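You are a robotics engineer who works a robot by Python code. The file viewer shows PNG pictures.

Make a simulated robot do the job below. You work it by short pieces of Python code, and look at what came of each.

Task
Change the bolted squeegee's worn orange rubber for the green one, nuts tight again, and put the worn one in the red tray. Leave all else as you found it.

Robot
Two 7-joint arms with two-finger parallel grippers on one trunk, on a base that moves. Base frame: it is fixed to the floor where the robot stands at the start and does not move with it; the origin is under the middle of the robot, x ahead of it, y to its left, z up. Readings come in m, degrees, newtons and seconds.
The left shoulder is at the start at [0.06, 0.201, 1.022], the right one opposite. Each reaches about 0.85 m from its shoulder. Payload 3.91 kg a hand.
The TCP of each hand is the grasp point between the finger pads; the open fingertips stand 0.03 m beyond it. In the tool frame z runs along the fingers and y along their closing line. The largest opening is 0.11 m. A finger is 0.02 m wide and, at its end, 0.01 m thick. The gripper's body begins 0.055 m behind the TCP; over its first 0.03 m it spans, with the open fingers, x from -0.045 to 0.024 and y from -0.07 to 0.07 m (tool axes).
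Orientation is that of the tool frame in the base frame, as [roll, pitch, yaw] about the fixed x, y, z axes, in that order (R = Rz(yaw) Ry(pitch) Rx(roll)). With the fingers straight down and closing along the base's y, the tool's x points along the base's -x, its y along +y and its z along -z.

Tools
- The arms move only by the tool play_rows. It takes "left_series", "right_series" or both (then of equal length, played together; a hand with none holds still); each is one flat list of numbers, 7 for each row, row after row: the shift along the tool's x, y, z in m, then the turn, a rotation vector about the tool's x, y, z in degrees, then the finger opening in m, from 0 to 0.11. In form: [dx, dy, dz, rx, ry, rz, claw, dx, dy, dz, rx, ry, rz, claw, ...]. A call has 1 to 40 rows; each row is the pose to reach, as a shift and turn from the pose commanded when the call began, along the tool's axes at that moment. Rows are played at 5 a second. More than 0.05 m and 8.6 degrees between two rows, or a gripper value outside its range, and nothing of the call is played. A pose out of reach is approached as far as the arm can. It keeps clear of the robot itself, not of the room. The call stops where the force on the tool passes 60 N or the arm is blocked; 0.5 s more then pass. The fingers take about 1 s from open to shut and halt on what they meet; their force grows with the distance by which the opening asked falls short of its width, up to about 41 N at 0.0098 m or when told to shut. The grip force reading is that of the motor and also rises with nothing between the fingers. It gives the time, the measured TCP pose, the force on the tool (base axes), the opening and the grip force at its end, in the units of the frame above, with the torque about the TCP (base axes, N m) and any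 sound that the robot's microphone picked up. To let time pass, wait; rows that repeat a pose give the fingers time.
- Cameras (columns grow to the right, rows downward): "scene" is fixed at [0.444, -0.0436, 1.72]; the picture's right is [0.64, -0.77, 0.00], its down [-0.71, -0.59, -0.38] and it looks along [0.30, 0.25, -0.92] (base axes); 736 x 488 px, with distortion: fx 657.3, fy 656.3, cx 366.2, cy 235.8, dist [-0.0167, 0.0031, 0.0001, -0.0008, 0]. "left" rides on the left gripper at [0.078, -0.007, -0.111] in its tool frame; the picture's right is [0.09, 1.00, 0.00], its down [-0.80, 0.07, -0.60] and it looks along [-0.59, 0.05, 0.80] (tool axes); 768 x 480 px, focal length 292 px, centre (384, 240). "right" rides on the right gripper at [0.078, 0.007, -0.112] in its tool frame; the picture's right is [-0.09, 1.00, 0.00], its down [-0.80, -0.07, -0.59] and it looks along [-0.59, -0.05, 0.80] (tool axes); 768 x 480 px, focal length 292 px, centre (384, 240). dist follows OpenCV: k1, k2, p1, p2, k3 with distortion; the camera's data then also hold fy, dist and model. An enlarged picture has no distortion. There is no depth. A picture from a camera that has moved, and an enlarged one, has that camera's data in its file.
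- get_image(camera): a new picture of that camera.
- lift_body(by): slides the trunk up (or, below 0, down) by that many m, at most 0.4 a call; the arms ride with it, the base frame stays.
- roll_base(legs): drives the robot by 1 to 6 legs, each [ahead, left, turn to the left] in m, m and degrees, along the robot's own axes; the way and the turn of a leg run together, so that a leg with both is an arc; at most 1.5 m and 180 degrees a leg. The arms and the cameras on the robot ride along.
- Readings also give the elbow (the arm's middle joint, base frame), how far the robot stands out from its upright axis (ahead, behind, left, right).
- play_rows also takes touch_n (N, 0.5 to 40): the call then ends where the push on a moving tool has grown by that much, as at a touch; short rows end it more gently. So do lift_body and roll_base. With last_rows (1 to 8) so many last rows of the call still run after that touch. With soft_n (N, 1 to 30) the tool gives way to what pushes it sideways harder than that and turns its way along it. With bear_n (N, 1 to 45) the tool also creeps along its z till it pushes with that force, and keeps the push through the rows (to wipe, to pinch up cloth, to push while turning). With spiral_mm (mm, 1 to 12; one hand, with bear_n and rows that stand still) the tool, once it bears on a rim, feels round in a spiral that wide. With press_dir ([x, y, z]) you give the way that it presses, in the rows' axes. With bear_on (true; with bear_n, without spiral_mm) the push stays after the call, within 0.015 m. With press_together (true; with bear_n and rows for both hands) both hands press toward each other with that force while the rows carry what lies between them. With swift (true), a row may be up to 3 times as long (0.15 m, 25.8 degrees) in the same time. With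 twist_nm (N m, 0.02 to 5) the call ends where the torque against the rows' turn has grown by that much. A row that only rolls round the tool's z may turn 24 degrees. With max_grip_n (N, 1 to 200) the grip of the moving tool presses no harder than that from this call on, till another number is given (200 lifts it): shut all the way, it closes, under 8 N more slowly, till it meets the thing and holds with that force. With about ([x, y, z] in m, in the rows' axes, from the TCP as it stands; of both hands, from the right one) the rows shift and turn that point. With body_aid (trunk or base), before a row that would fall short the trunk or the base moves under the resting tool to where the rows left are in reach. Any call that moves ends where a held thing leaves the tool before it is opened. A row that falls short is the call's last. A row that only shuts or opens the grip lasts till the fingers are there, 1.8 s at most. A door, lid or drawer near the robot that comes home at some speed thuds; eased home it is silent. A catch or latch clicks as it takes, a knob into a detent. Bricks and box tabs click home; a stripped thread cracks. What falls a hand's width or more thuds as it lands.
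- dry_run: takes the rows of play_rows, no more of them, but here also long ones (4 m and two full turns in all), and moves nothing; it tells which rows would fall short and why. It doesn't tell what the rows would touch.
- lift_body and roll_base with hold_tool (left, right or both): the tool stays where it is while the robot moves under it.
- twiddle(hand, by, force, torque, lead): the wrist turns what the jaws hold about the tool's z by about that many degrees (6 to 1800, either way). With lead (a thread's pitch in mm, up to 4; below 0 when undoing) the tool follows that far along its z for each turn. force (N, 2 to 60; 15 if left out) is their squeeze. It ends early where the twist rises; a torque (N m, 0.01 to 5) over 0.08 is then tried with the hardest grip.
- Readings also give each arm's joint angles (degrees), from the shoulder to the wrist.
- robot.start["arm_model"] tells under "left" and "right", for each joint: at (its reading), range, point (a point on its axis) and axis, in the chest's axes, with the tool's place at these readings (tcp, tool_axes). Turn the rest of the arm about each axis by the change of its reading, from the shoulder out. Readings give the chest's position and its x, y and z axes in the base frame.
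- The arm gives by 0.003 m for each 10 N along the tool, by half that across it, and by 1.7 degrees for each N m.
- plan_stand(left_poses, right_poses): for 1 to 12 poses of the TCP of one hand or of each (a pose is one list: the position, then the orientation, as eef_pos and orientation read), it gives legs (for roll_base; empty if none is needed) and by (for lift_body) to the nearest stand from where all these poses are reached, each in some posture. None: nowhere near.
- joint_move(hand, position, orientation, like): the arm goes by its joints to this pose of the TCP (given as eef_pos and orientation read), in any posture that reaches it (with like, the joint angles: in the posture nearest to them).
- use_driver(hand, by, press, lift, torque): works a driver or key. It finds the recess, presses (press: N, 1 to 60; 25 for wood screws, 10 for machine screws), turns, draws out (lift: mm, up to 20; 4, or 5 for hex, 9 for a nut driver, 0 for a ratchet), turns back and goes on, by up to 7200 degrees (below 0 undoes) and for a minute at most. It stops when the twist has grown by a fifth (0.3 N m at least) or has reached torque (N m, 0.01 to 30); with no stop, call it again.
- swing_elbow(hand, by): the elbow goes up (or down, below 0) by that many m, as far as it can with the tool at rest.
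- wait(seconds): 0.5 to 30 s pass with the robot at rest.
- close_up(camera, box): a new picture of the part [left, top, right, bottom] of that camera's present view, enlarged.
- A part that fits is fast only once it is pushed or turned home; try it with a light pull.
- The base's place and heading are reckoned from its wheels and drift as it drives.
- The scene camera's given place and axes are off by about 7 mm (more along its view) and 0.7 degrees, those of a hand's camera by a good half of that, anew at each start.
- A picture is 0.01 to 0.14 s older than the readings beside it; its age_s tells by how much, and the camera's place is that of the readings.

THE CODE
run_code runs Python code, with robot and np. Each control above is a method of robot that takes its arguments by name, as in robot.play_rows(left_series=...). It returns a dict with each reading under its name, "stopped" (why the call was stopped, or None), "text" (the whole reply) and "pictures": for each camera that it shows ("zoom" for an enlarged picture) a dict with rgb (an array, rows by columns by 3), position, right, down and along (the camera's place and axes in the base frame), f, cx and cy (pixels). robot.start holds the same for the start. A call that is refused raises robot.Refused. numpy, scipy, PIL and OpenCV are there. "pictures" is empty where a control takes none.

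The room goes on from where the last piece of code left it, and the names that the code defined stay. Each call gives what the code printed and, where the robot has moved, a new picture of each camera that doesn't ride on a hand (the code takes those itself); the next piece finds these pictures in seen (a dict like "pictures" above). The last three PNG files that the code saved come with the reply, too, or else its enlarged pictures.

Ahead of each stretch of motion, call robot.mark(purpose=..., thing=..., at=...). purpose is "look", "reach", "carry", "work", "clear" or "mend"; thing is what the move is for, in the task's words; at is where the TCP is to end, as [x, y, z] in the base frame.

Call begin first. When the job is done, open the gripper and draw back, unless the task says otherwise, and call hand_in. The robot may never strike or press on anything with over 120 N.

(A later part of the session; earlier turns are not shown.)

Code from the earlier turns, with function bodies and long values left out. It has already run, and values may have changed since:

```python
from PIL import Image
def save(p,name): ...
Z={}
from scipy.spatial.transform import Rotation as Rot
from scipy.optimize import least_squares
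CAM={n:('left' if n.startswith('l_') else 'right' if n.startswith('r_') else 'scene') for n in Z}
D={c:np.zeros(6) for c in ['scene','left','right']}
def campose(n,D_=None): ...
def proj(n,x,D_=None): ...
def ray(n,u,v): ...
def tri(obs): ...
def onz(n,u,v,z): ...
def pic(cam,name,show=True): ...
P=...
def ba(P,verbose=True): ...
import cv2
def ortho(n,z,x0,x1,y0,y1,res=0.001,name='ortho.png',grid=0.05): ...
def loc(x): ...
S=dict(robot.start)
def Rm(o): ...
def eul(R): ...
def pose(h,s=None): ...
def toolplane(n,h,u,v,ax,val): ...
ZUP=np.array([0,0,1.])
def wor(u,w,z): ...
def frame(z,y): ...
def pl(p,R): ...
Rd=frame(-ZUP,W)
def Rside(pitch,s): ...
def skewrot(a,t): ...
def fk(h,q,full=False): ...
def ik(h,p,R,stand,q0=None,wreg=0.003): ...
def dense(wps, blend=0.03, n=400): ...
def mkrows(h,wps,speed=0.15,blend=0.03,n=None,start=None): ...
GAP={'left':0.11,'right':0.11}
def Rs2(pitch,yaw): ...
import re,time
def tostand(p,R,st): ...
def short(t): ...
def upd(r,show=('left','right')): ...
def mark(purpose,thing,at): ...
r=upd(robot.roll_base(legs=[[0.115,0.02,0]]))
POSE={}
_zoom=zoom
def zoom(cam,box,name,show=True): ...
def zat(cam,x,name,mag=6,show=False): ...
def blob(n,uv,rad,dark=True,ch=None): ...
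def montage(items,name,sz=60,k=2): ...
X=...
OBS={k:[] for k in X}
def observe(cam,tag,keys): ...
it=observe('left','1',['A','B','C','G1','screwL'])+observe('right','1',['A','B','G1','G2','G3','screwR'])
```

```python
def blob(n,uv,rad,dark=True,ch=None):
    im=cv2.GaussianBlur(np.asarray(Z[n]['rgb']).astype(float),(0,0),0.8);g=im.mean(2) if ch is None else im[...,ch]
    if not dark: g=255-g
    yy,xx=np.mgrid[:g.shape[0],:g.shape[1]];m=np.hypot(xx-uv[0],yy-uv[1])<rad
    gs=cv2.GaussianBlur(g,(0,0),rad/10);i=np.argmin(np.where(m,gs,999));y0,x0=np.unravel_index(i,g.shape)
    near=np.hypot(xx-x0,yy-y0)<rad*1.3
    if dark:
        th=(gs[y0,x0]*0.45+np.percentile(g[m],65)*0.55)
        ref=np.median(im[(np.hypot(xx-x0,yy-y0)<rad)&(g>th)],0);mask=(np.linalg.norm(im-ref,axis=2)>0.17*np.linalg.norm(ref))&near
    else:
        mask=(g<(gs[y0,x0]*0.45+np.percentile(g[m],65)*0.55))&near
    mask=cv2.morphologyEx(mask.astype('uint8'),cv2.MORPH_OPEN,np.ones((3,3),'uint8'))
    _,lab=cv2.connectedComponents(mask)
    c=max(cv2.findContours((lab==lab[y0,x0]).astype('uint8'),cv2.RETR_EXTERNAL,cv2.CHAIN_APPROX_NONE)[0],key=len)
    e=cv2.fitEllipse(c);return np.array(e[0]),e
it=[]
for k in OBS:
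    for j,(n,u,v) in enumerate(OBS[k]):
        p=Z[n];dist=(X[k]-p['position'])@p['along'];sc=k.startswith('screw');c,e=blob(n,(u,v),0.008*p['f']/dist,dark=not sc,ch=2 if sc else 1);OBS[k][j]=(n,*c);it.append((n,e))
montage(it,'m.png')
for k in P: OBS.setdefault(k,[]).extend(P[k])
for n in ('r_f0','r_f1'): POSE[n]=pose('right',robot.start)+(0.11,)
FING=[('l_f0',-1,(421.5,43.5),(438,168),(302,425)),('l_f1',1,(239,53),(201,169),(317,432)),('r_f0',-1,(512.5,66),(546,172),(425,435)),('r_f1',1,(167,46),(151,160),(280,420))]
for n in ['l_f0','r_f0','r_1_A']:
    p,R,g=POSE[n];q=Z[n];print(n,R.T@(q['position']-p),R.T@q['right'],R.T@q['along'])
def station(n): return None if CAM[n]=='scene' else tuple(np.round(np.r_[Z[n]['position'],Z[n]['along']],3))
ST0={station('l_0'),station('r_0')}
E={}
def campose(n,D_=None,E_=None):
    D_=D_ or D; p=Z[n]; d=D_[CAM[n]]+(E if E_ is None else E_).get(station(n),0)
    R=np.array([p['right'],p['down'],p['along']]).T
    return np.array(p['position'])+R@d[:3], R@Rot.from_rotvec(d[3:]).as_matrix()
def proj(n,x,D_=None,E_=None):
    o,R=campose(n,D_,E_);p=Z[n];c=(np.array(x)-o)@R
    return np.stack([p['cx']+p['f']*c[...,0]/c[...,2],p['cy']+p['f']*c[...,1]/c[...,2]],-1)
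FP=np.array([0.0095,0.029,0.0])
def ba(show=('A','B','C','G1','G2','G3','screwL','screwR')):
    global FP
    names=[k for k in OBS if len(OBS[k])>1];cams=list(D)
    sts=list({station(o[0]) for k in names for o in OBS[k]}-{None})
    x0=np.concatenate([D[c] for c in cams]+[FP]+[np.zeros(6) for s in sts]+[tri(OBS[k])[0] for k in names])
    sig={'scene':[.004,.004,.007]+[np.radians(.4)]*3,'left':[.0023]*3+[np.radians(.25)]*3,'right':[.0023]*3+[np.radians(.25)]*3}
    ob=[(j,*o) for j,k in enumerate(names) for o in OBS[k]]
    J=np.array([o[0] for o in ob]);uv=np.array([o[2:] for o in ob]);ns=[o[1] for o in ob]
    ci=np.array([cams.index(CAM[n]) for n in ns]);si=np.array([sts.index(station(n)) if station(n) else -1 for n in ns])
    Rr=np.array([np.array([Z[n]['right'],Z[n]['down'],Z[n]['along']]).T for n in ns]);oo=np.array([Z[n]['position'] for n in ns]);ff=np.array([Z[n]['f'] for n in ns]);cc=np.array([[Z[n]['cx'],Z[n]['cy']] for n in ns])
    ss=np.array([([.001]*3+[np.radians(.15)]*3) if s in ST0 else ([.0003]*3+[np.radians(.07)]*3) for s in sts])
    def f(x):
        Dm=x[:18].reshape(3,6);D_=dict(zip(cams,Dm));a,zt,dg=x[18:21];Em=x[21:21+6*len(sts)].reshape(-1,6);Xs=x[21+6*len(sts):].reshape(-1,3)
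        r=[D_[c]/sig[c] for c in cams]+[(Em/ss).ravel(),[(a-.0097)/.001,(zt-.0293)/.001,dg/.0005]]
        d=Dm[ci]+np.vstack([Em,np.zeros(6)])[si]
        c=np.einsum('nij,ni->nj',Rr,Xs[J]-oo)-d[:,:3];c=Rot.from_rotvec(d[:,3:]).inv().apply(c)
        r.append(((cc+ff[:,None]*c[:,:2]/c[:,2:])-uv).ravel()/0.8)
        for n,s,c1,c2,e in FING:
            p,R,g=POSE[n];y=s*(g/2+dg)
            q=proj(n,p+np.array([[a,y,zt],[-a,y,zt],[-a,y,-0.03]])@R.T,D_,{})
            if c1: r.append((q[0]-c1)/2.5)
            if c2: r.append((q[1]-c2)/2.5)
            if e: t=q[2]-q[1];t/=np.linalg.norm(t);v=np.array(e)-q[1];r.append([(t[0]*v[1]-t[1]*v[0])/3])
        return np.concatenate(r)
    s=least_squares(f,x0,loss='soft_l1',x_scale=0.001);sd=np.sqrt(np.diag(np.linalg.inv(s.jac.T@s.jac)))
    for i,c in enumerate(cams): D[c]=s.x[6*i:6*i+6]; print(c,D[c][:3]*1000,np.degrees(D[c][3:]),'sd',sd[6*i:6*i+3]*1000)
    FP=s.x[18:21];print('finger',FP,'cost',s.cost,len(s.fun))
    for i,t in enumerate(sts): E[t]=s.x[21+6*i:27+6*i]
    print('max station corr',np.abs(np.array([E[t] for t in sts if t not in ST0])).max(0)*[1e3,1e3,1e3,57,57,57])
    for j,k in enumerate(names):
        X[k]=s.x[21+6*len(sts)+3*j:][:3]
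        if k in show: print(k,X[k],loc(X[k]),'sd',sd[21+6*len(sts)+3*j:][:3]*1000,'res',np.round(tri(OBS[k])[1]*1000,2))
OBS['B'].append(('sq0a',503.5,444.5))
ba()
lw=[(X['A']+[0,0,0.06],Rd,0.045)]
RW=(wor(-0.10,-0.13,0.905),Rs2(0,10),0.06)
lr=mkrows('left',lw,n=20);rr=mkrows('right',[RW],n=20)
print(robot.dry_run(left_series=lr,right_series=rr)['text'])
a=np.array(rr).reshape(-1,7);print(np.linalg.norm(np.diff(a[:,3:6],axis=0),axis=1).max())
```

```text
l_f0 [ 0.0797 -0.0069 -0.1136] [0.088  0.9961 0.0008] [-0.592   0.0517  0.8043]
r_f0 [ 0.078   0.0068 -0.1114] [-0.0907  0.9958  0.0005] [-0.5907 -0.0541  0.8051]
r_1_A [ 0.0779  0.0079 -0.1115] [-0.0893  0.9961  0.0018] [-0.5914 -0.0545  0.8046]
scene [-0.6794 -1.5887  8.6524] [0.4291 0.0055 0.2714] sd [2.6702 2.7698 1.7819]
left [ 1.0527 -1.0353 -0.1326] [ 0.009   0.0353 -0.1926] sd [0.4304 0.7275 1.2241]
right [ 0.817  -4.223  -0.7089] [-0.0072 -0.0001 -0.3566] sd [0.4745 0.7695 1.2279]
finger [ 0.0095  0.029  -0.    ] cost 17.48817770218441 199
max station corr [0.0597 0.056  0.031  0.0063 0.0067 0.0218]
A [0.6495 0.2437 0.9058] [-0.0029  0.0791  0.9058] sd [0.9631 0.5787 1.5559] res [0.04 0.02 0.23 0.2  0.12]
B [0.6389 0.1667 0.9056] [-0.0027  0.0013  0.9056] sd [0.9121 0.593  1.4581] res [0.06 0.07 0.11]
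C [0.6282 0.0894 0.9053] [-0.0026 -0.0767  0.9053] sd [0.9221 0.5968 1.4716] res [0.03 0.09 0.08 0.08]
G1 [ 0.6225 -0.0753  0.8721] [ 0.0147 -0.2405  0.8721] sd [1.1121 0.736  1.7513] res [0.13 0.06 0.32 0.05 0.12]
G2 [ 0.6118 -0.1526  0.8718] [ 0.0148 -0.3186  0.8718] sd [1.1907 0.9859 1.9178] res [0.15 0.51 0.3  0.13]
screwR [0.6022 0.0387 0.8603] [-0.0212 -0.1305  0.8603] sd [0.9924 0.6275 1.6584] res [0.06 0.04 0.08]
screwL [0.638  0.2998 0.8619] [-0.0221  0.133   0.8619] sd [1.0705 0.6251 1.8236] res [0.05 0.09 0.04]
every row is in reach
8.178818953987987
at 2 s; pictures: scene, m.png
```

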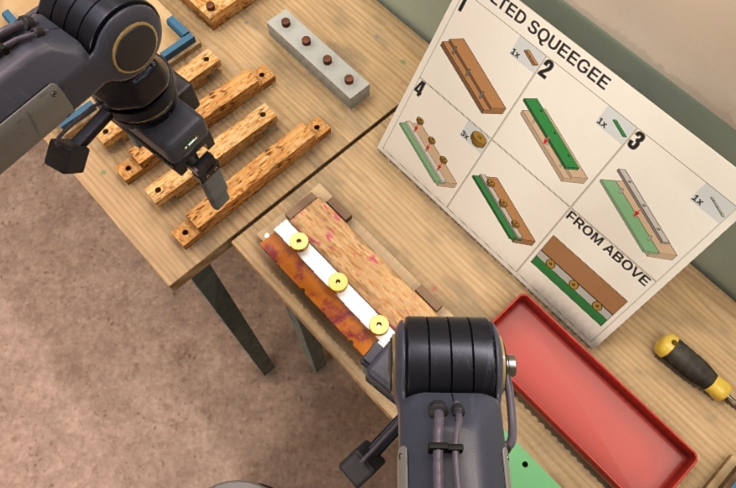

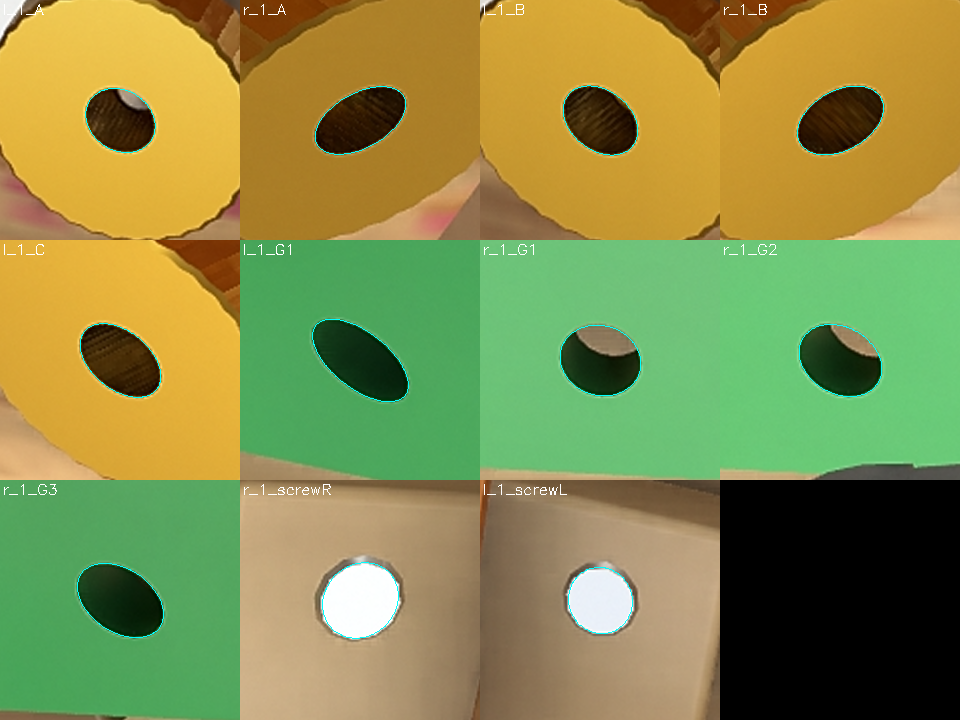

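```python
LOG={'left':[],'right':[]};MNT={};CUR={}
def camT(p):
    R=np.array([p['right'],p['down'],p['along']]).T;u_,_,vt=np.linalg.svd(R);return np.array(p['position'],float),u_@vt
def logpair(h,s,p):
    t=np.array(s[h+'_eef_pos']);R=Rm(s[h+'_orientation']);o,C=camT(p)
    e=(R.T@(o-t),R.T@C)
    if not LOG[h] or np.abs(LOG[h][-1][0]-e[0]).max()>1e-6: LOG[h].append(e)
    MNT[h]=(np.mean([l[0] for l in LOG[h]],0),Rot.from_matrix([l[1] for l in LOG[h]]).mean().as_matrix());CUR[h]={k:v for k,v in p.items() if k!='rgb'}
def tcpof(h,p):
    o,C=camT(p);R=C@MNT[h][1].T;return o-R@MNT[h][0],R
def pose(h,s=None): return tcpof(h,CUR[h])
for h in LOG: logpair(h,robot.start,Z[h[0]+'_0']);logpair(h,S,Z[h[0]+'_1'])
def upd(r,show=('left','right')):
    for k,v in r.items():
        if k not in('pictures',): S[k]=v
    if r.get('stopped'): print('STOPPED:',r['stopped'])
    ex=[l for l in r['text'].split('\n') if not re.match(r'(t:|(left|right)_(eef|ori|force:|torque|finger_gap|grip_force|joint|elbow)|trunk travel|robot x|stands out|chest )',l)]
    if ex: print(' | '.join(ex))
    for h in LOG: logpair(h,S,robot.get_image(camera=h)['pictures'][h])
    for h in show:
        p,R=pose(h)
        print('t %.1f'%S['t'],h,'loc',loc(p),'ori',np.round(eul(R),2),'F',S[h+'_force'],'T',S[h+'_torque'],'gap',S[h+'_finger_gap'],'grip',S[h+'_grip_force'],'q',S[h+'_joint angles'])
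    return r
_ba=ba
def ba(**k):
    for f in FING: POSE[f[0]]=tcpof(CAM[f[0]],Z[f[0]])+(POSE[f[0]][2],)
    _ba(**k)
lw=[(X['A']+[0,0,0.05],Rd,0.042)]
lr=mkrows('left',lw,n=20);rr=mkrows('right',[RW],n=20)
mark('reach','first nut of the squeegee',lw[0][0])
upd(robot.play_rows(left_series=lr,right_series=rr));GAP.update(left=0.042,right=0.06)
print(MNT['left'][0],MNT['right'][0],S['chest position'])
pic('left','l_2');pic('right','r_2')
```

```text
left joints allow a turn about the tool's z of: [190.0, -200.0] | right joints allow a turn about the tool's z of: [100.0, -150.0]
t 6.9 left loc [-0.0038  0.079   0.9574] ori [179.75   0.   171.89] F [0.8, 1.0, 0.1] T [-0.01, 0.01, -0.03] gap 0.0425 grip 0.0 q [-3.2, 35.0, 0.6, 81.1, -22.5, 66.8, 5.1]
t 6.9 right loc [-0.0999 -0.1299  0.9065] ori [-90.07   0.22 -88.34] F [0.9, -0.6, 0.7] T [0.05, -0.02, -0.05] gap 0.0621 grip 0.0 q [-68.8, 73.4, -17.2, 126.9, -121.9, 85.0, 95.2]
[ 0.0793 -0.0069 -0.1129] [ 0.0779  0.0074 -0.1116] [0.1146, 0.0224, 1.0216]
at 7 s; pictures: scene, l_2.png, r_2.png
```

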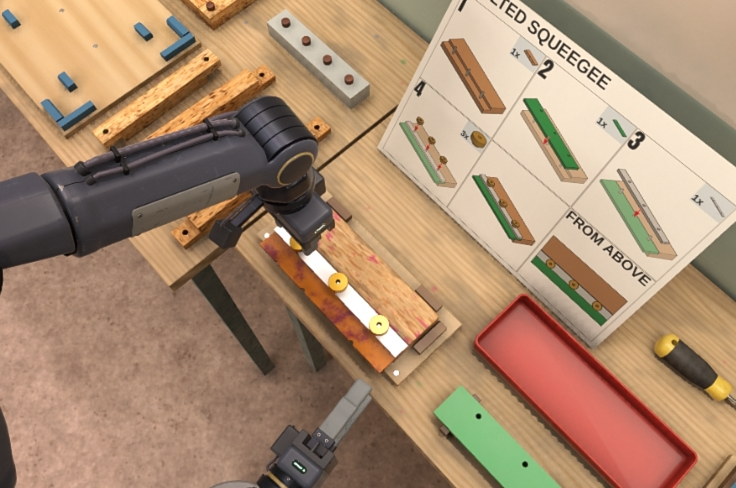

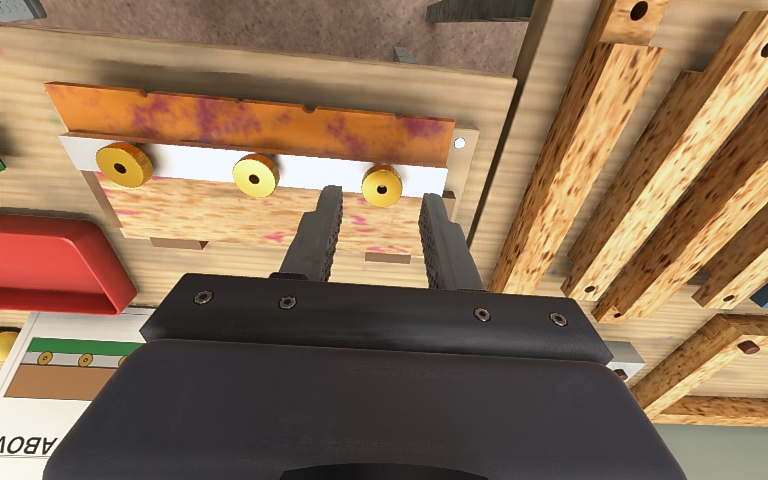

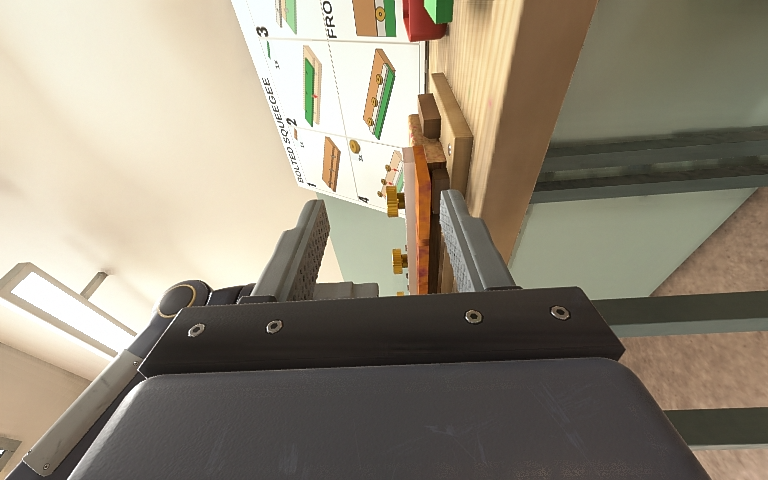

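```python
it=observe('left','2',['A','B','C','screwL']);montage(it,'m.png')
zoom('left',[318,155,446,235],'l_f2')
zoom('right',[355,105,483,185],'r_2a');zoom('right',[350,170,478,250],'r_2b')
```

```text
l_2_A [383.4663 255.2123] pred off [-0.9024 11.1704] dia mm [5.9246 6.5491]
l_2_B [390.1878 253.2254] pred off [ 2.0164 10.6159] dia mm [5.4989 7.3198]
l_2_C [390.2997 254.2162] pred off [ 5.4286 10.2806] dia mm [4.8894 8.4431]
l_2_screwL [382.4181 253.2103] pred off [-2.9088 11.7184] dia mm [6.3625 7.3919]
at 7 s; pictures: l_f2.png, r_2a.png, r_2b.png
```

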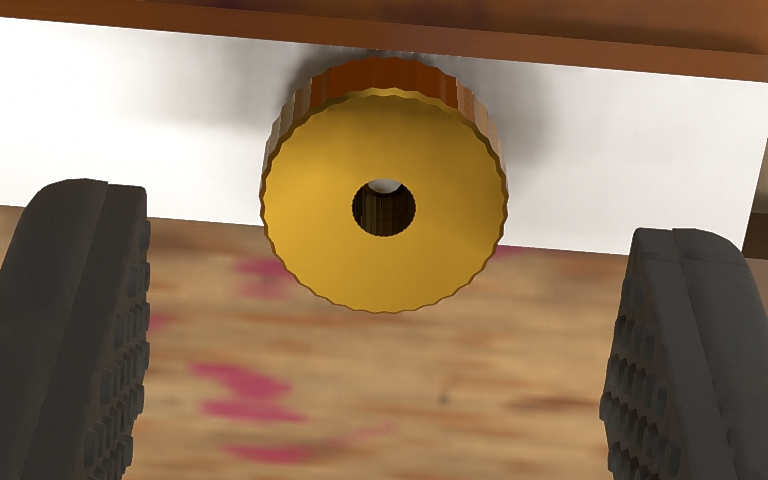

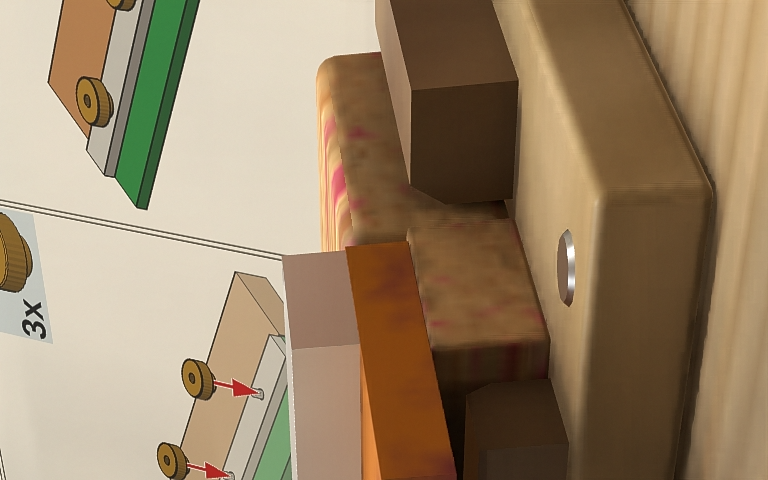

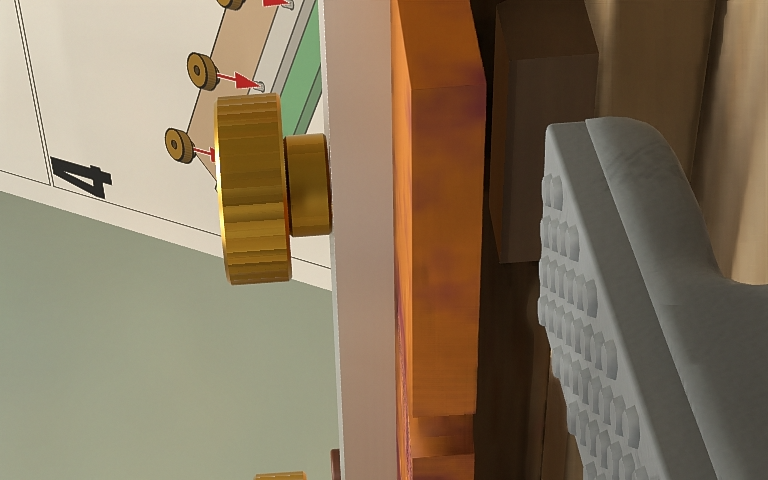

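```python
for k,o in {'stripRb':('r_2a',282,255),'stripRf':('r_2a',293,349),'stripRfbot':('r_2a',359.5,345),'screwR':('r_2a',564,268),'orangeR':('r_2b',412,88),'orangeRbot':('r_2b',486,84),'C':('r_2b',221,190.5)}.items(): OBS[k].append(o)
FING+=[('l_f2',-1,(146,186),None,None),('l_f2',1,(635,229),None,None)]
ba(show=list(OBS))
zoom('right',[350,225,478,305],'r_2c')
zoom('scene',[290,365,413,447],'s_r2')
```

```text
scene [-1.3512 -0.8222  5.3183] [0.4823 0.0297 0.3278] sd [2.5674 2.5938 1.5327]
left [ 1.0463 -1.3343 -3.1939] [-0.0886  0.0587 -0.1653] sd [0.347  0.5323 0.6485]
right [ 0.2626 -4.4906 -3.073 ] [-0.0588 -0.0041 -0.2765] sd [0.3644 0.5758 0.6835]
finger [0.0097 0.0292 0.0009] cost 23.006357139145944 237
max station corr [0.0677 0.2739 0.0686 0.0554 0.0058 0.0165]
A [0.6488 0.2437 0.9077] [-0.0037  0.0789  0.9077] sd [0.4642 0.3152 0.5415] res [0.02 0.02 0.24 0.21 0.12 0.02]
B [0.638  0.1665 0.9075] [-0.0036  0.001   0.9075] sd [0.4286 0.3248 0.4548] res [0.05 0.06 0.15 0.04]
C [0.6272 0.0891 0.9072] [-0.0035 -0.0771  0.9072] sd [0.4403 0.3389 0.4148] res [0.03 0.1  0.08 0.07 0.   0.03]
G1 [ 0.6214 -0.0757  0.8737] [ 0.0137 -0.2411  0.8737] sd [0.627  0.4797 0.6487] res [0.09 0.05 0.23 0.04 0.1 ]
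G2 [ 0.6106 -0.1531  0.8734] [ 0.0138 -0.3193  0.8734] sd [0.733  0.7013 0.8636] res [0.13 0.42 0.26 0.08]
screwR [0.601  0.0383 0.8625] [-0.0224 -0.1311  0.8625] sd [0.5069 0.3489 0.3904] res [0.06 0.12 0.15 0.09]
screwL [0.6374 0.2999 0.8636] [-0.0228  0.133   0.8636] sd [0.5864 0.3773 0.7539] res [0.05 0.09 0.03 0.03]
orangeL [0.6171 0.2905 0.8843] [-0.0415  0.1209  0.8843] sd [0.556  0.3993 0.6795] res [0.07 0.23 0.16]
orangeR [0.5838 0.0528 0.884 ] [-0.0414 -0.1191  0.884 ] sd [0.4742 0.3526 0.3747] res [0.18 0.17 0.03 0.1 ]
orangeLbot [0.6168 0.2903 0.8772] [-0.0418  0.1207  0.8772] sd [0.5647 0.4133 0.6779] res [0.04 0.04]
orangeRbot [0.5839 0.053  0.8762] [-0.0414 -0.119   0.8762] sd [0.4885 0.36   0.3744] res [0.05 0.11 0.08]
stripLf [0.6438 0.2867 0.8926] [-0.0145  0.1209  0.8926] sd [0.5683 0.4086 0.664 ] res [0.31 0.26 0.1 ]
stripLb [0.6656 0.2839 0.8928] [0.0074 0.1211 0.8928] sd [0.5668 0.4013 0.6562] res [0.07 0.06 0.06]
stripRf [0.6105 0.0491 0.8919] [-0.0144 -0.119   0.8919] sd [0.4812 0.3452 0.3927] res [0.14 0.12 0.16 0.01]
stripRb [0.6322 0.046  0.8921] [ 0.0075 -0.1191  0.8921] sd [0.4872 0.349  0.4102] res [0.03 0.12 0.13 0.05]
stripRfbot [0.6106 0.0494 0.8841] [-0.0144 -0.1188  0.8841] sd [0.4888 0.3479 0.3914] res [0.03 0.04 0.02]
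stripLfbot [0.6435 0.2867 0.885 ] [-0.0149  0.1208  0.885 ] sd [0.5828 0.4122 0.6691] res [0.1 0.1]
greenLf [ 0.5896 -0.029   0.8735] [-0.0243 -0.1993  0.8735] sd [0.6275 0.4686 0.6575] res [0.49 0.35 0.16]
greenLb [ 0.6389 -0.0359  0.8739] [ 0.0255 -0.1993  0.8739] sd [0.7169 0.5402 0.7341] res [0.43 0.39 0.29]
blockRfo [0.6377 0.0291 0.8755] [ 0.0153 -0.1351  0.8755] sd [0.5643 0.3881 0.6222] res [0.07 0.07]
blockRfi [0.64   0.0413 0.8747] [ 0.0158 -0.1227  0.8747] sd [0.5581 0.3854 0.6177] res [0.08 0.08]
blockLfo [0.675  0.298  0.8762] [0.0148 0.1364 0.8762] sd [0.6682 0.456  0.8768] res [0.19 0.19]
blockLbo [0.7256 0.2915 0.8751] [0.0658 0.137  0.8751] sd [0.6832 0.4687 0.8545] res [0.01 0.01]
at 7 s; pictures: r_2c.png, s_r2.png
```

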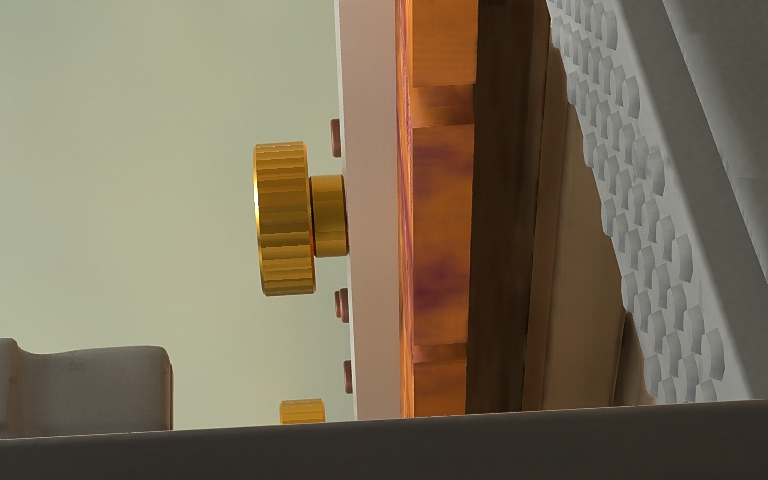

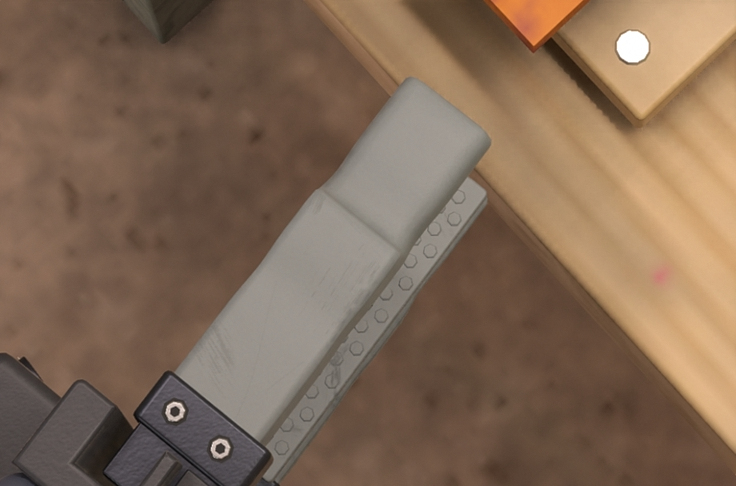

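```python
B0=X['B']*[1,1,0];W=(X['A']-X['C'])*[1,1,0];W/=np.linalg.norm(W);U=np.cross(W,ZUP);Rd=frame(-ZUP,W)
def go(h,wps,speed=0.15,blend=0.03,n=None,tail=(),**kw):
    rows=mkrows(h,wps,speed,blend,n)
    while True:
        a=np.vstack([np.zeros(7),np.array(rows).reshape(-1,7)]);rr=Rot.from_rotvec(a[:,3:6],degrees=True)
        if np.linalg.norm(np.diff(a[:,:3],axis=0),axis=1).max()<0.049 and np.degrees((rr[:-1].inv()*rr[1:]).magnitude()).max()<8.5: break
        rows=mkrows(h,wps,speed,blend,len(a))
    for g in tail: rows+=rows[-7:-1]+[g]
    r=robot.play_rows(**{h+'_series':rows},**kw);GAP[h]=rows[-1];return upd(r,(h,))
tg=X['A']+[0,0,0.0172]
mark('reach','first nut of the squeegee',tg)
go('left',[(tg,Rd,0.036)],speed=0.06,tail=[0.0])
zoom('left',[318,165,446,245],'l_3');zoom('right',[350,225,478,305],'r_3')
```

```text
left joints allow a turn about the tool's z of: [200.0, -200.0]
t 8.7 left loc [-0.0021  0.0771  0.9238] ori [-179.8    -0.11  172.12] F [-0.4, 0.7, 0.1] T [0.01, 0.02, 0.01] gap 0.0247 grip 41.4 q [-2.0, 37.4, 0.1, 83.3, -22.8, 61.9, 5.6]
at 9 s; pictures: scene, l_3.png, r_3.png
```

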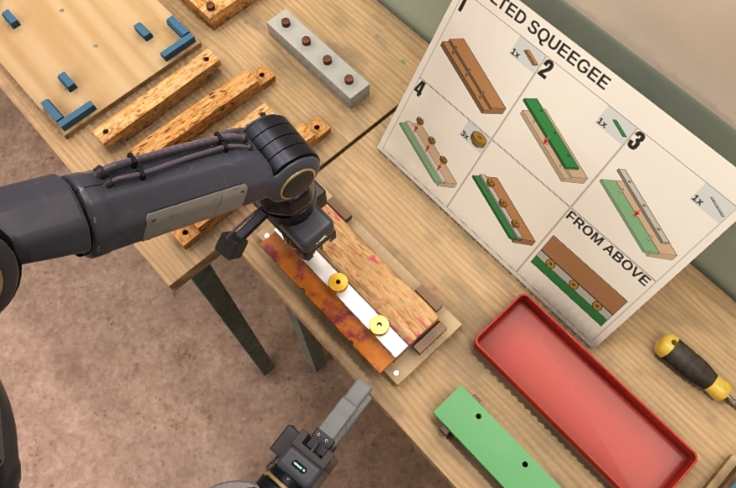

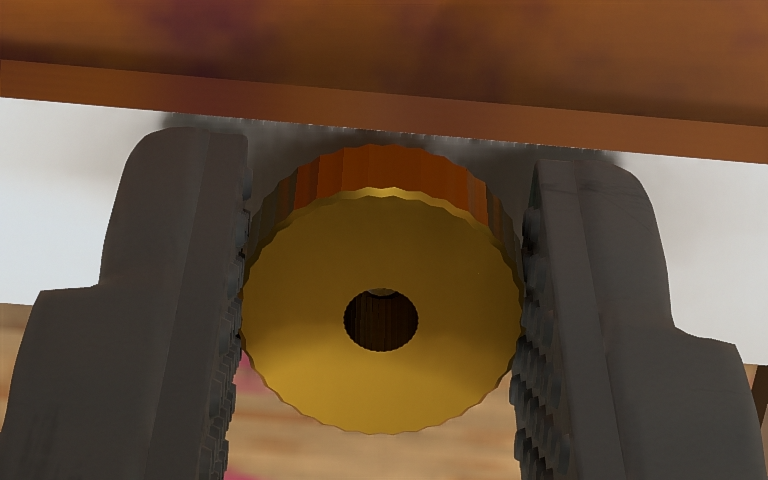

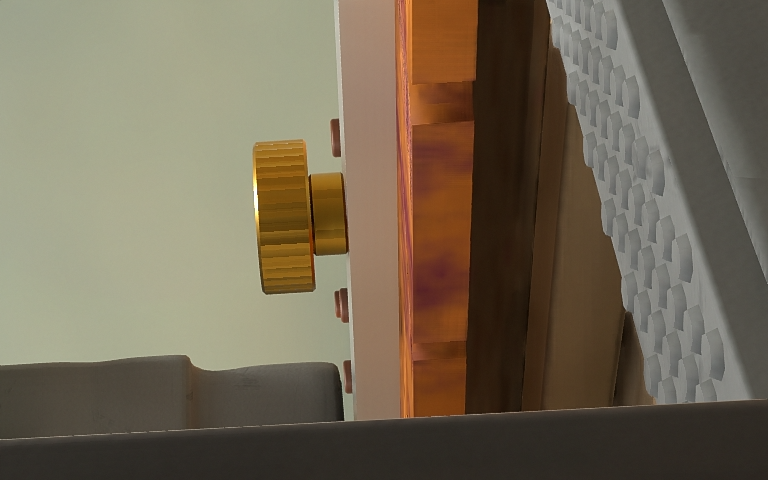

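```python
print(np.array([l[0] for l in LOG['left']]),np.array([l[0] for l in LOG['right']]),sep='\n')
print('reading',loc(S['left_eef_pos']),S['left_orientation'])
for n in ['l_0','l_1','l_2','l_3']: p,R=tcpof('left',Z[n]);print(n,loc(p),eul(R),loc(Z[n]['position']))
nz=onz('l_3',381,320,X['A'][2]);p,R=pose('left');print('nut',loc(nz),'in tool',R.T@(nz-p))
print('tip z',loc(tri([('r_3',343,400),('l_3',245,200)])[0]))
for i in range(3):
    q=robot.get_image(camera='left');print(q['pictures']['left']['position'],[k for k in q])
```

```text
[[ 0.0803 -0.0077 -0.1125]
 [ 0.0797 -0.0069 -0.1136]
 [ 0.0779 -0.0061 -0.1128]
 [ 0.0793 -0.0072 -0.113 ]]
[[ 0.078   0.0068 -0.1114]
 [ 0.0779  0.0079 -0.1115]
 [ 0.0778  0.0075 -0.112 ]
 [ 0.0777  0.0075 -0.112 ]]
reading [-0.0019  0.0774  0.9239] [-179.8, 0.0, 172.2]
l_0 [-0.1842  0.1262  1.11  ] [ 179.941    -0.0669 -179.9563] [-0.2616  0.1082  1.223 ]
l_1 [-0.0751  0.1629  1.1109] [-179.9915   -0.1645 -179.9821] [-0.1523  0.1451  1.2241]
l_2 [-0.      0.0781  0.9574] [179.7519   0.0399 171.9155] [-0.0794  0.0708  1.0703]
l_3 [-0.0021  0.0771  0.9238] [-179.8015   -0.1081  172.122 ] [-0.0812  0.0704  1.0369]
nut [-0.0018  0.0768  0.9077] in tool [-0.0004 -0.0002  0.0161]
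tip z [-0.0008  0.0617  0.8927]
[0.5673 0.2474 1.0369] ['stopped', 'text', 'taken', 'pictures']
[0.5673 0.2474 1.0369] ['stopped', 'text', 'taken', 'pictures']
[0.5673 0.2474 1.0369] ['stopped', 'text', 'taken', 'pictures']
at 9 s; pictures: none, as the robot has not moved
```

```python
def look(cam,keys,tag='t',Xs=None,m=False):
    out={};it=[]
    for k in keys:
        x=(Xs or {}).get(k,X.get(k));n='%s_%s_%s'%(cam[0],tag,k);p=zat(cam,x,n);dist=(x-p['position'])@p['along'];pr=proj(n,x)
        sc=k.startswith('screw')
        try: c,e=blob(n,pr,0.008*p['f']/dist,dark=not sc,ch=2 if sc else 1)
        except Exception as ex: print(k,'fail',ex);continue
        out[k]=onz(n,*c,x[2]);it.append((n,e));print(n,'loc',loc(out[k]),'off mm',(loc(out[k])-loc(x))[:2]*1000,'dia',np.array(e[1])*dist/p['f']*1000)
    if m: montage(it,'m.png')
    return out
look('left',['A','B','C','screwL'],'3');look('scene',['B','C','screwR','G1','G2'],'3',m=True)
```

```text
l_3_A loc [-0.003   0.0781  0.9077] off mm [-2.9633  0.1519] dia [19.034  20.6306]
l_3_B loc [-0.0018 -0.0009  0.9075] off mm [-1.8102 -0.9333] dia [5.0888 7.2839]
l_3_C loc [-0.0018 -0.0788  0.9072] off mm [-1.7713 -0.78  ] dia [4.4325 8.6244]
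l_3_screwL loc [-0.0208  0.1309  0.8636] off mm [-1.7158 -1.1051] dia [6.2397 7.3263]
s_3_B loc [-0.0001 -0.0002  0.9075] off mm [-0.0944 -0.1831] dia [6.2995 6.865 ]
s_3_C loc [ 0.0001 -0.0783  0.9072] off mm [ 0.1416 -0.2094] dia [6.5499 6.718 ]
s_3_screwR loc [-0.0188 -0.1318  0.8625] off mm [0.1148 0.2047] dia [6.7372 6.8422]
s_3_G1 loc [ 0.0173 -0.2419  0.8737] off mm [0.1993 0.2194] dia [7.3872 7.8795]
s_3_G2 loc [ 0.0175 -0.32    0.8734] off mm [0.3513 0.2416] dia [7.3189 8.1442]
at 9 s; pictures: m.png
```

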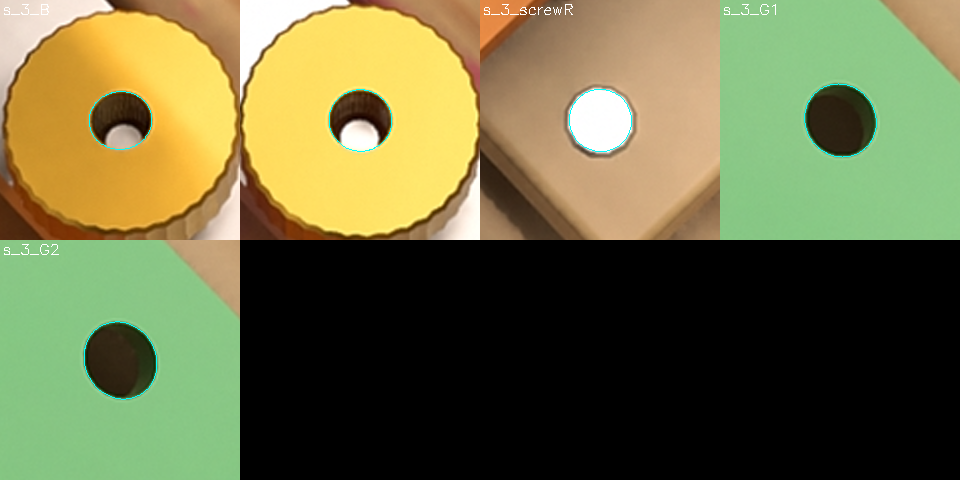

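```python
def rel(h,rows,**kw):
    r=robot.play_rows(**{h+'_series':[float(x) for row in rows for x in row]},**kw);GAP[h]=rows[-1][6];return upd(r,(h,))
mark('work','first nut of the squeegee',tg)
rel('left',[[0,0,0,0,0,-1,0],[0,0,0,0,0,-2,0]]);zoom('left',[318,165,446,245],'l_4')
rel('left',[[0,0,0,0,0,-3,0],[0,0,0,0,0,-8,0]]);zoom('left',[318,165,446,245],'l_5')
look('scene',['B','C'],'4');
```

```text
left joints allow a turn about the tool's z of: [200.0, -200.0]
t 9.3 left loc [-0.0002  0.0769  0.924 ] ori [-179.78   -0.03  173.75] F [-0.5, 0.1, 0.0] T [0.07, -0.04, -0.08] gap 0.0247 grip 41.0 q [-2.2, 37.4, -0.3, 83.3, -22.5, 61.9, 6.9]
left joints allow a turn about the tool's z of: [210.0, -190.0]
t 10.0 left loc [-0.0017  0.0766  0.9223] ori [-179.9    -0.13 -177.97] F [-0.7, 2.0, 0.2] T [0.0, -0.02, -0.05] gap 0.0247 grip 40.9 q [-3.5, 37.5, -2.1, 83.2, -21.3, 61.6, 14.5]
s_4_B loc [ 0.0002 -0.0002  0.9075] off mm [ 0.1835 -0.1825] dia [6.3526 6.724 ]
s_4_C loc [ 0.0002 -0.0782  0.9072] off mm [ 0.2389 -0.1668] dia [6.5043 6.7474]
at 10 s; pictures: scene, l_4.png, l_5.png
```

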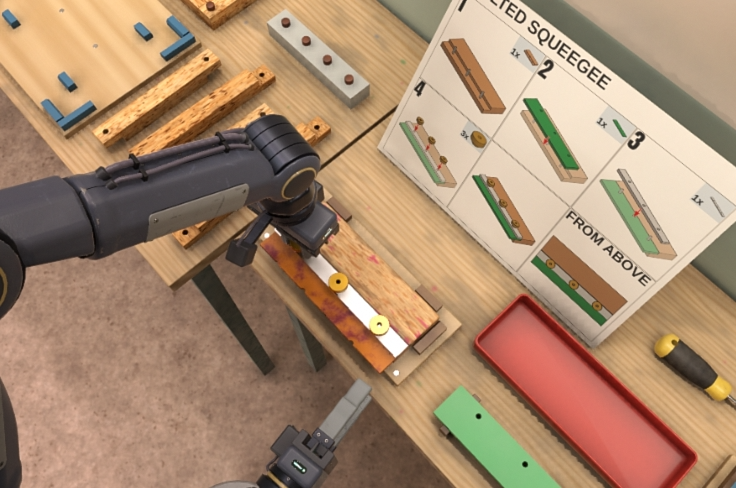

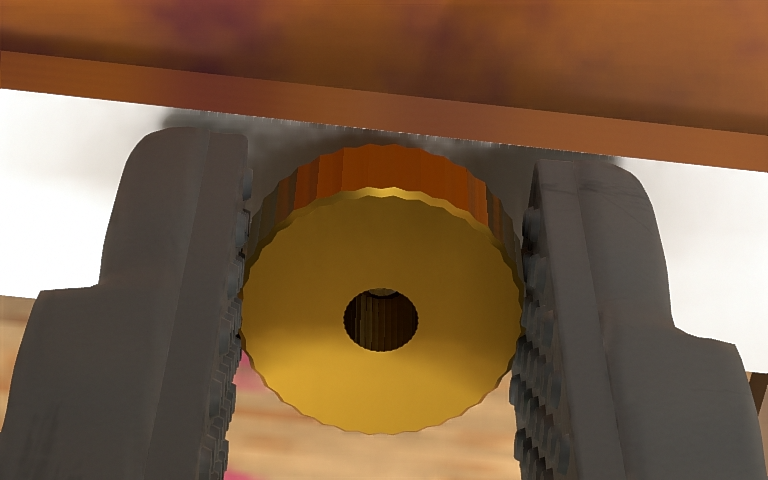

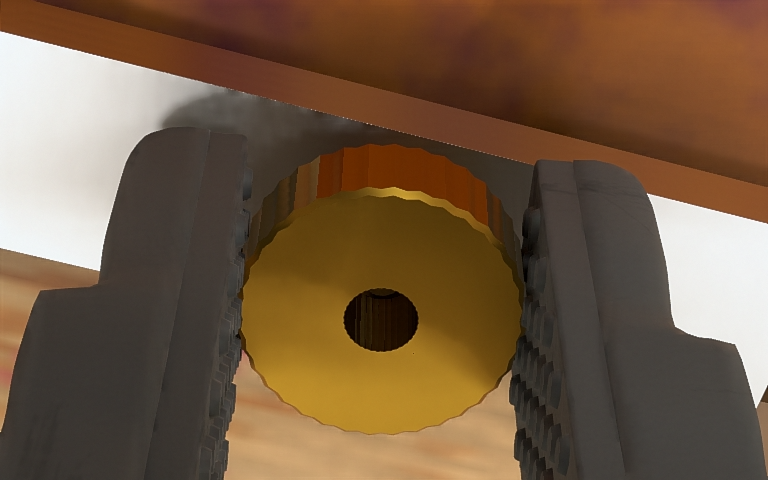

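```python
mark('work','first nut of the squeegee',tg+[0,0,0.005])
r=upd(robot.twiddle(hand='left',by=-1800,force=20,lead=-1.0),('left',))
pic('left','l_6');zoom('left',[318,165,446,245],'l_6z');zoom('right',[350,225,478,305],'r_6')
```

```text
STOPPED: it has come off its thread and is still held
fingers rolled: -1610.0 | strokes: 10 | stopped: it has come off its thread and is still held
t 73.8 left loc [0.0003 0.076  0.9336] ori [179.76  -1.14  -5.24] F [-0.2, 0.0, -0.6] T [-0.01, 0.02, -0.02] gap 0.0251 grip 18.2 q [-32.9, 46.0, -50.4, 83.2, 16.4, 60.7, 160.6]
at 74 s; pictures: scene, l_6.png, l_6z.png, r_6.png
```

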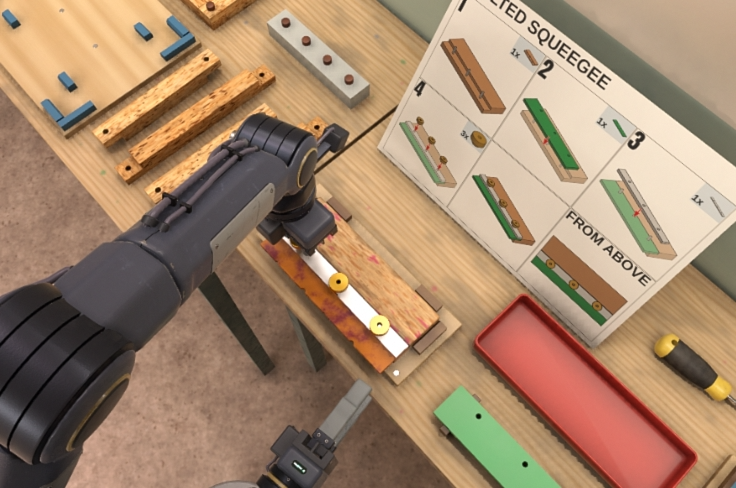

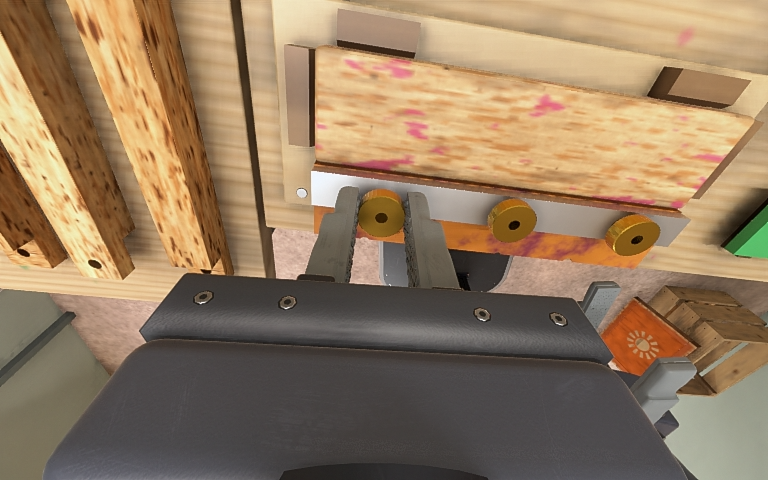

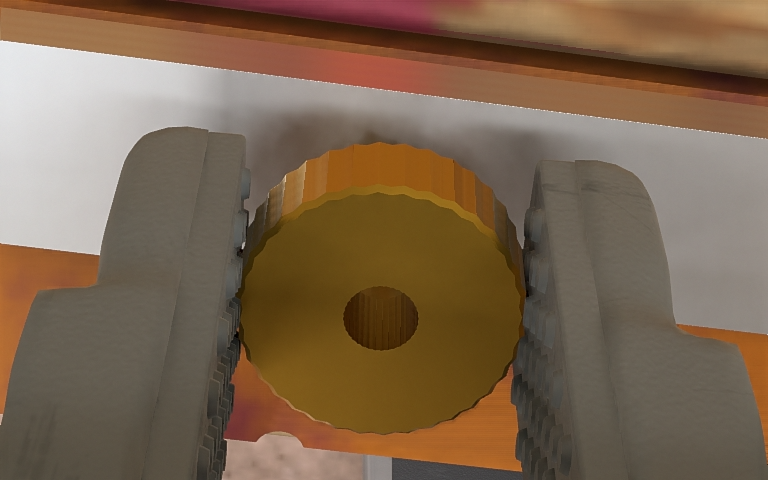

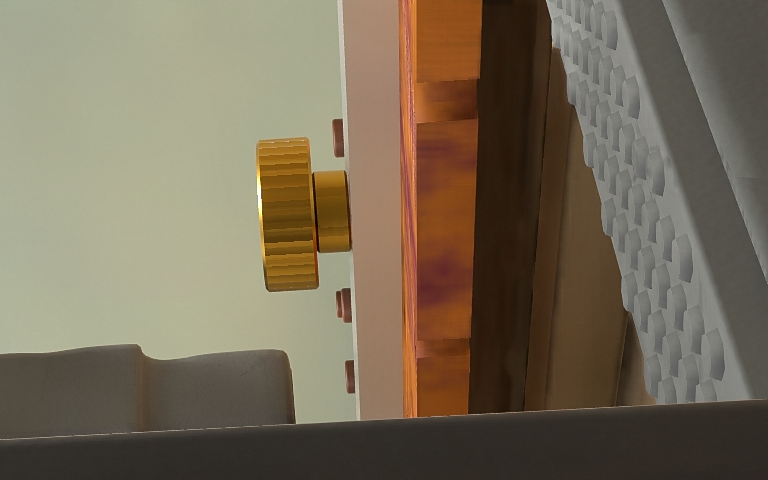

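```python
def Ry(a): return Rm([0,0,a])@Rd     # fingers down, turned anticlockwise from above by a
o=look('left',['B','C','screwL'],'6');o=look('scene',['B','C'],'6')
p,R=pose('left')
PK={'A':wor(0.113,0.07,0.8816),'B':wor(0.113,0,0.8816),'C':wor(0.113,-0.07,0.8816)}
w=[(p+[0,0,0.012],R,0),(wor(0.045,0.076,0.945),Ry(90),0),(wor(0.108,0.07,0.93),Ry(8),0),(PK['A']+[0,0,0.006],Rd,0)]
GAP['left']=0.0
print(robot.dry_run(left_series=mkrows('left',w,n=32,blend=0.01))['text'])
mark('carry','first nut of the squeegee',PK['A'])
go('left',w,speed=0.2,blend=[0.008,0.05,0.03],max_grip_n=20)
pic('left','l_7')
```

```text
l_6_B loc [-0.0002 -0.0012  0.9075] off mm [-0.246  -1.1573] dia [5.0114 6.9739]
l_6_C loc [-0.0004 -0.0788  0.9072] off mm [-0.4218 -0.7443] dia [4.3318 7.7792]
l_6_screwL loc [-0.0196  0.1302  0.8636] off mm [-0.5115 -1.8019] dia [5.693  6.9077]
s_6_B loc [ 0.0003 -0.0005  0.9075] off mm [ 0.2918 -0.4508] dia [6.2477 6.8196]
s_6_C loc [ 0.0004 -0.0785  0.9072] off mm [ 0.3896 -0.4522] dia [6.5782 6.701 ]
left hand would fall short: row 29, 30, 31, 32 (row 29: joint 7 at its end (1 is at the shoulder); short by 0.005 m and 155.0 degrees; another posture of the arm reaches the last pose; with body_aid the robot looks for a place from which the rows are in reach)
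left joints allow a turn about the tool's z of: [180.0, -190.0]
t 80.4 left loc [0.1129 0.0684 0.8869] ori [-179.92   -0.08  172.27] F [0.4, 0.0, -0.7] T [0.01, 0.0, -0.01] gap 0.0251 grip 18.2 q [-5.9, 59.8, -7.9, 49.8, -13.9, 71.8, -1.4]
at 80 s; pictures: scene, l_7.png
```

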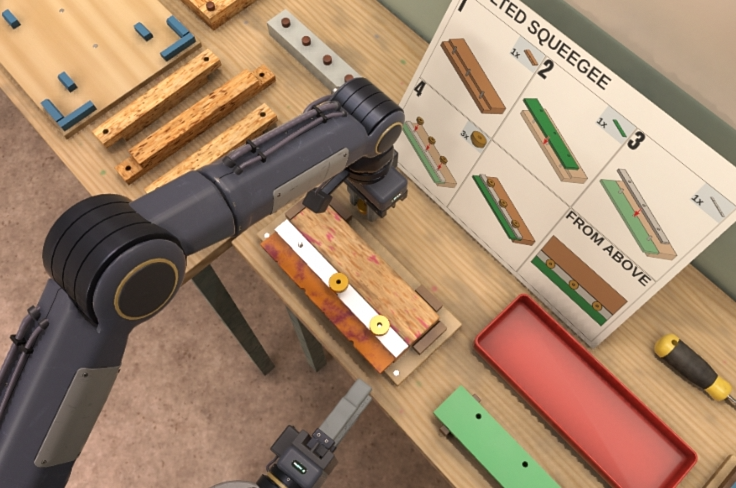

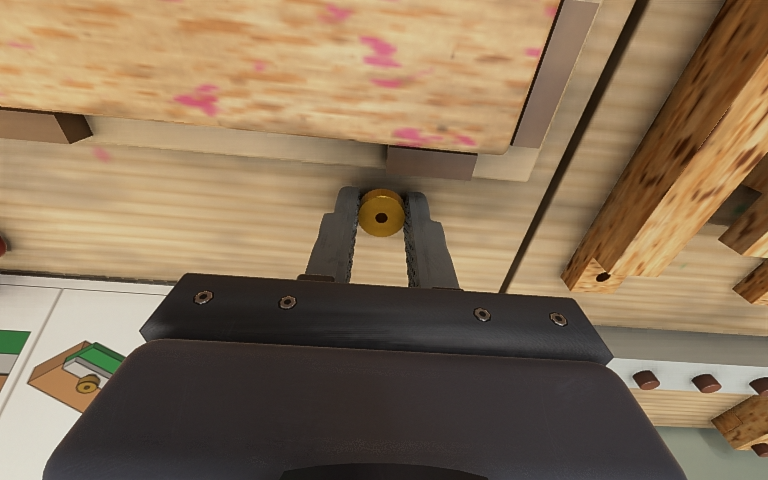

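```python
def go(h,wps,speed=0.15,blend=0.03,n=None,tail=(),head=(),start=None,**kw):
    while True:
        rows=mkrows(h,wps,speed,blend,n,start)
        a=np.vstack([np.zeros(7),np.array(rows).reshape(-1,7)]);rr=Rot.from_rotvec(a[:,3:6],degrees=True)
        if np.linalg.norm(np.diff(a[:,:3],axis=0),axis=1).max()<0.049 and np.degrees((rr[:-1].inv()*rr[1:]).magnitude()).max()<8.5: break
        n=len(a)
    for g in tail: rows+=rows[-7:-1]+[g]
    for g in head[::-1]: rows=[0.]*6+[g]+rows
    t=robot.dry_run(**{h+'_series':rows})['text']
    if 'every row' not in t: raise RuntimeError(t)
    r=robot.play_rows(**{h+'_series':rows},**kw);GAP[h]=rows[-1];return upd(r,(h,))
r=rel('left',[[0,0,d,0,0,0,0] for d in (0.002,0.004,0.0055,0.007,0.008,0.009)],touch_n=2.5)
zoom('left',[318,165,446,245],'l_8')
```

```text
STOPPED: stopped in row 5 (left hand): the force on the tool changed by as much as was asked; the commanded pose now lies on the row's line, as far along as the tool got
left joints allow a turn about the tool's z of: [180.0, -190.0] | stopped in row 5 (left hand): the force on the tool changed by as much as was asked; the commanded pose now lies on the row's line, as far along as the tool got
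t 82.0 left loc [0.113  0.0707 0.8826] ori [-179.93   -0.15  172.29] F [-1.0, -0.3, -0.1] T [0.02, 0.02, -0.05] gap 0.0251 grip 18.0 q [-5.6, 60.4, -7.9, 49.6, -13.9, 71.3, -1.4]
at 82 s; pictures: scene, l_8.png
```

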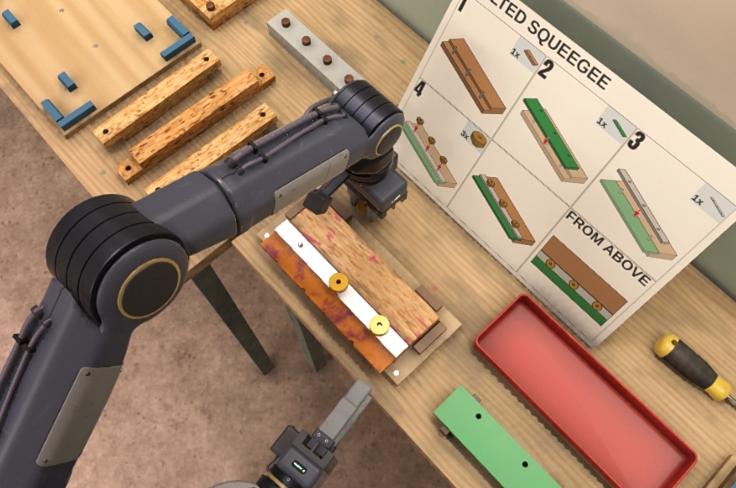

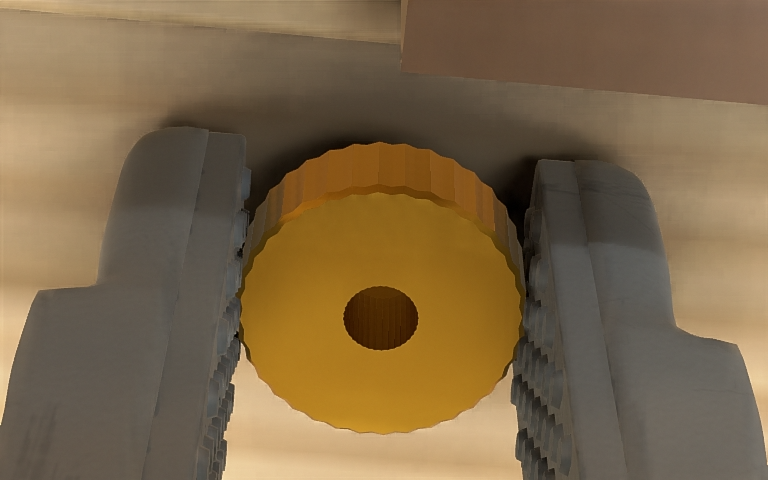

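```python
def leave_to(k,yaw=-80):
    p,R=pose('left');t=X[k]+[0,0,0.040]
    mark('clear','nut of the squeegee',p);rel('left',[[0,0,0,0,0,0,0.038]])
    lp=loc(p);lt=loc(t)
    mark('reach','next nut of the squeegee',t)
    go('left',[(p+[0,0,0.03],R,0.038),(wor(0.09,lp[1]*0.8+lt[1]*0.2,0.95),Ry(yaw*0.3),0.038),(t+[0,0,0.012],Ry(yaw*0.97),0.038),(t,Ry(yaw),0.038)],speed=0.18,blend=[0.015,0.04,0.01])
leave_to('B')
pic('left','l_9')
o=look('left',['B','C'],'9',m=True)
zat('right',wor(0,0.06,0.9),'r_9',show=True)
```

```text
left_mean force: [0.05, 0.01, -0.15] | right_mean force: [-0.08, -0.09, 0.12] | left joints allow a turn about the tool's z of: [180.0, -190.0]
t 82.8 left loc [0.1135 0.0692 0.8824] ori [-179.92   -0.05  172.03] F [-0.2, -0.3, 0.1] T [-0.01, 0.0, 0.01] gap 0.038 grip 0.0 q [-5.6, 60.3, -7.8, 49.8, -14.0, 71.2, -1.6]
left joints allow a turn about the tool's z of: [120.0, -230.0]
t 86.2 left loc [ 0.001  -0.0002  0.9474] ori [179.92  -0.34  92.  ] F [0.4, 1.3, -0.1] T [-0.01, 0.0, 0.02] gap 0.038 grip 0.0 q [-7.1, 38.1, 7.6, 83.4, -27.0, 66.1, -62.1]
l_9_B loc [-0.0003 -0.001   0.9075] off mm [-0.3324 -1.0393] dia [5.6703 6.4061]
l_9_C loc [-0.0005 -0.0832  0.9072] off mm [-0.5104 -5.1499] dia [13.9182 22.2194]
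at 86 s; pictures: scene, l_9.png, m.png, r_9.png
```

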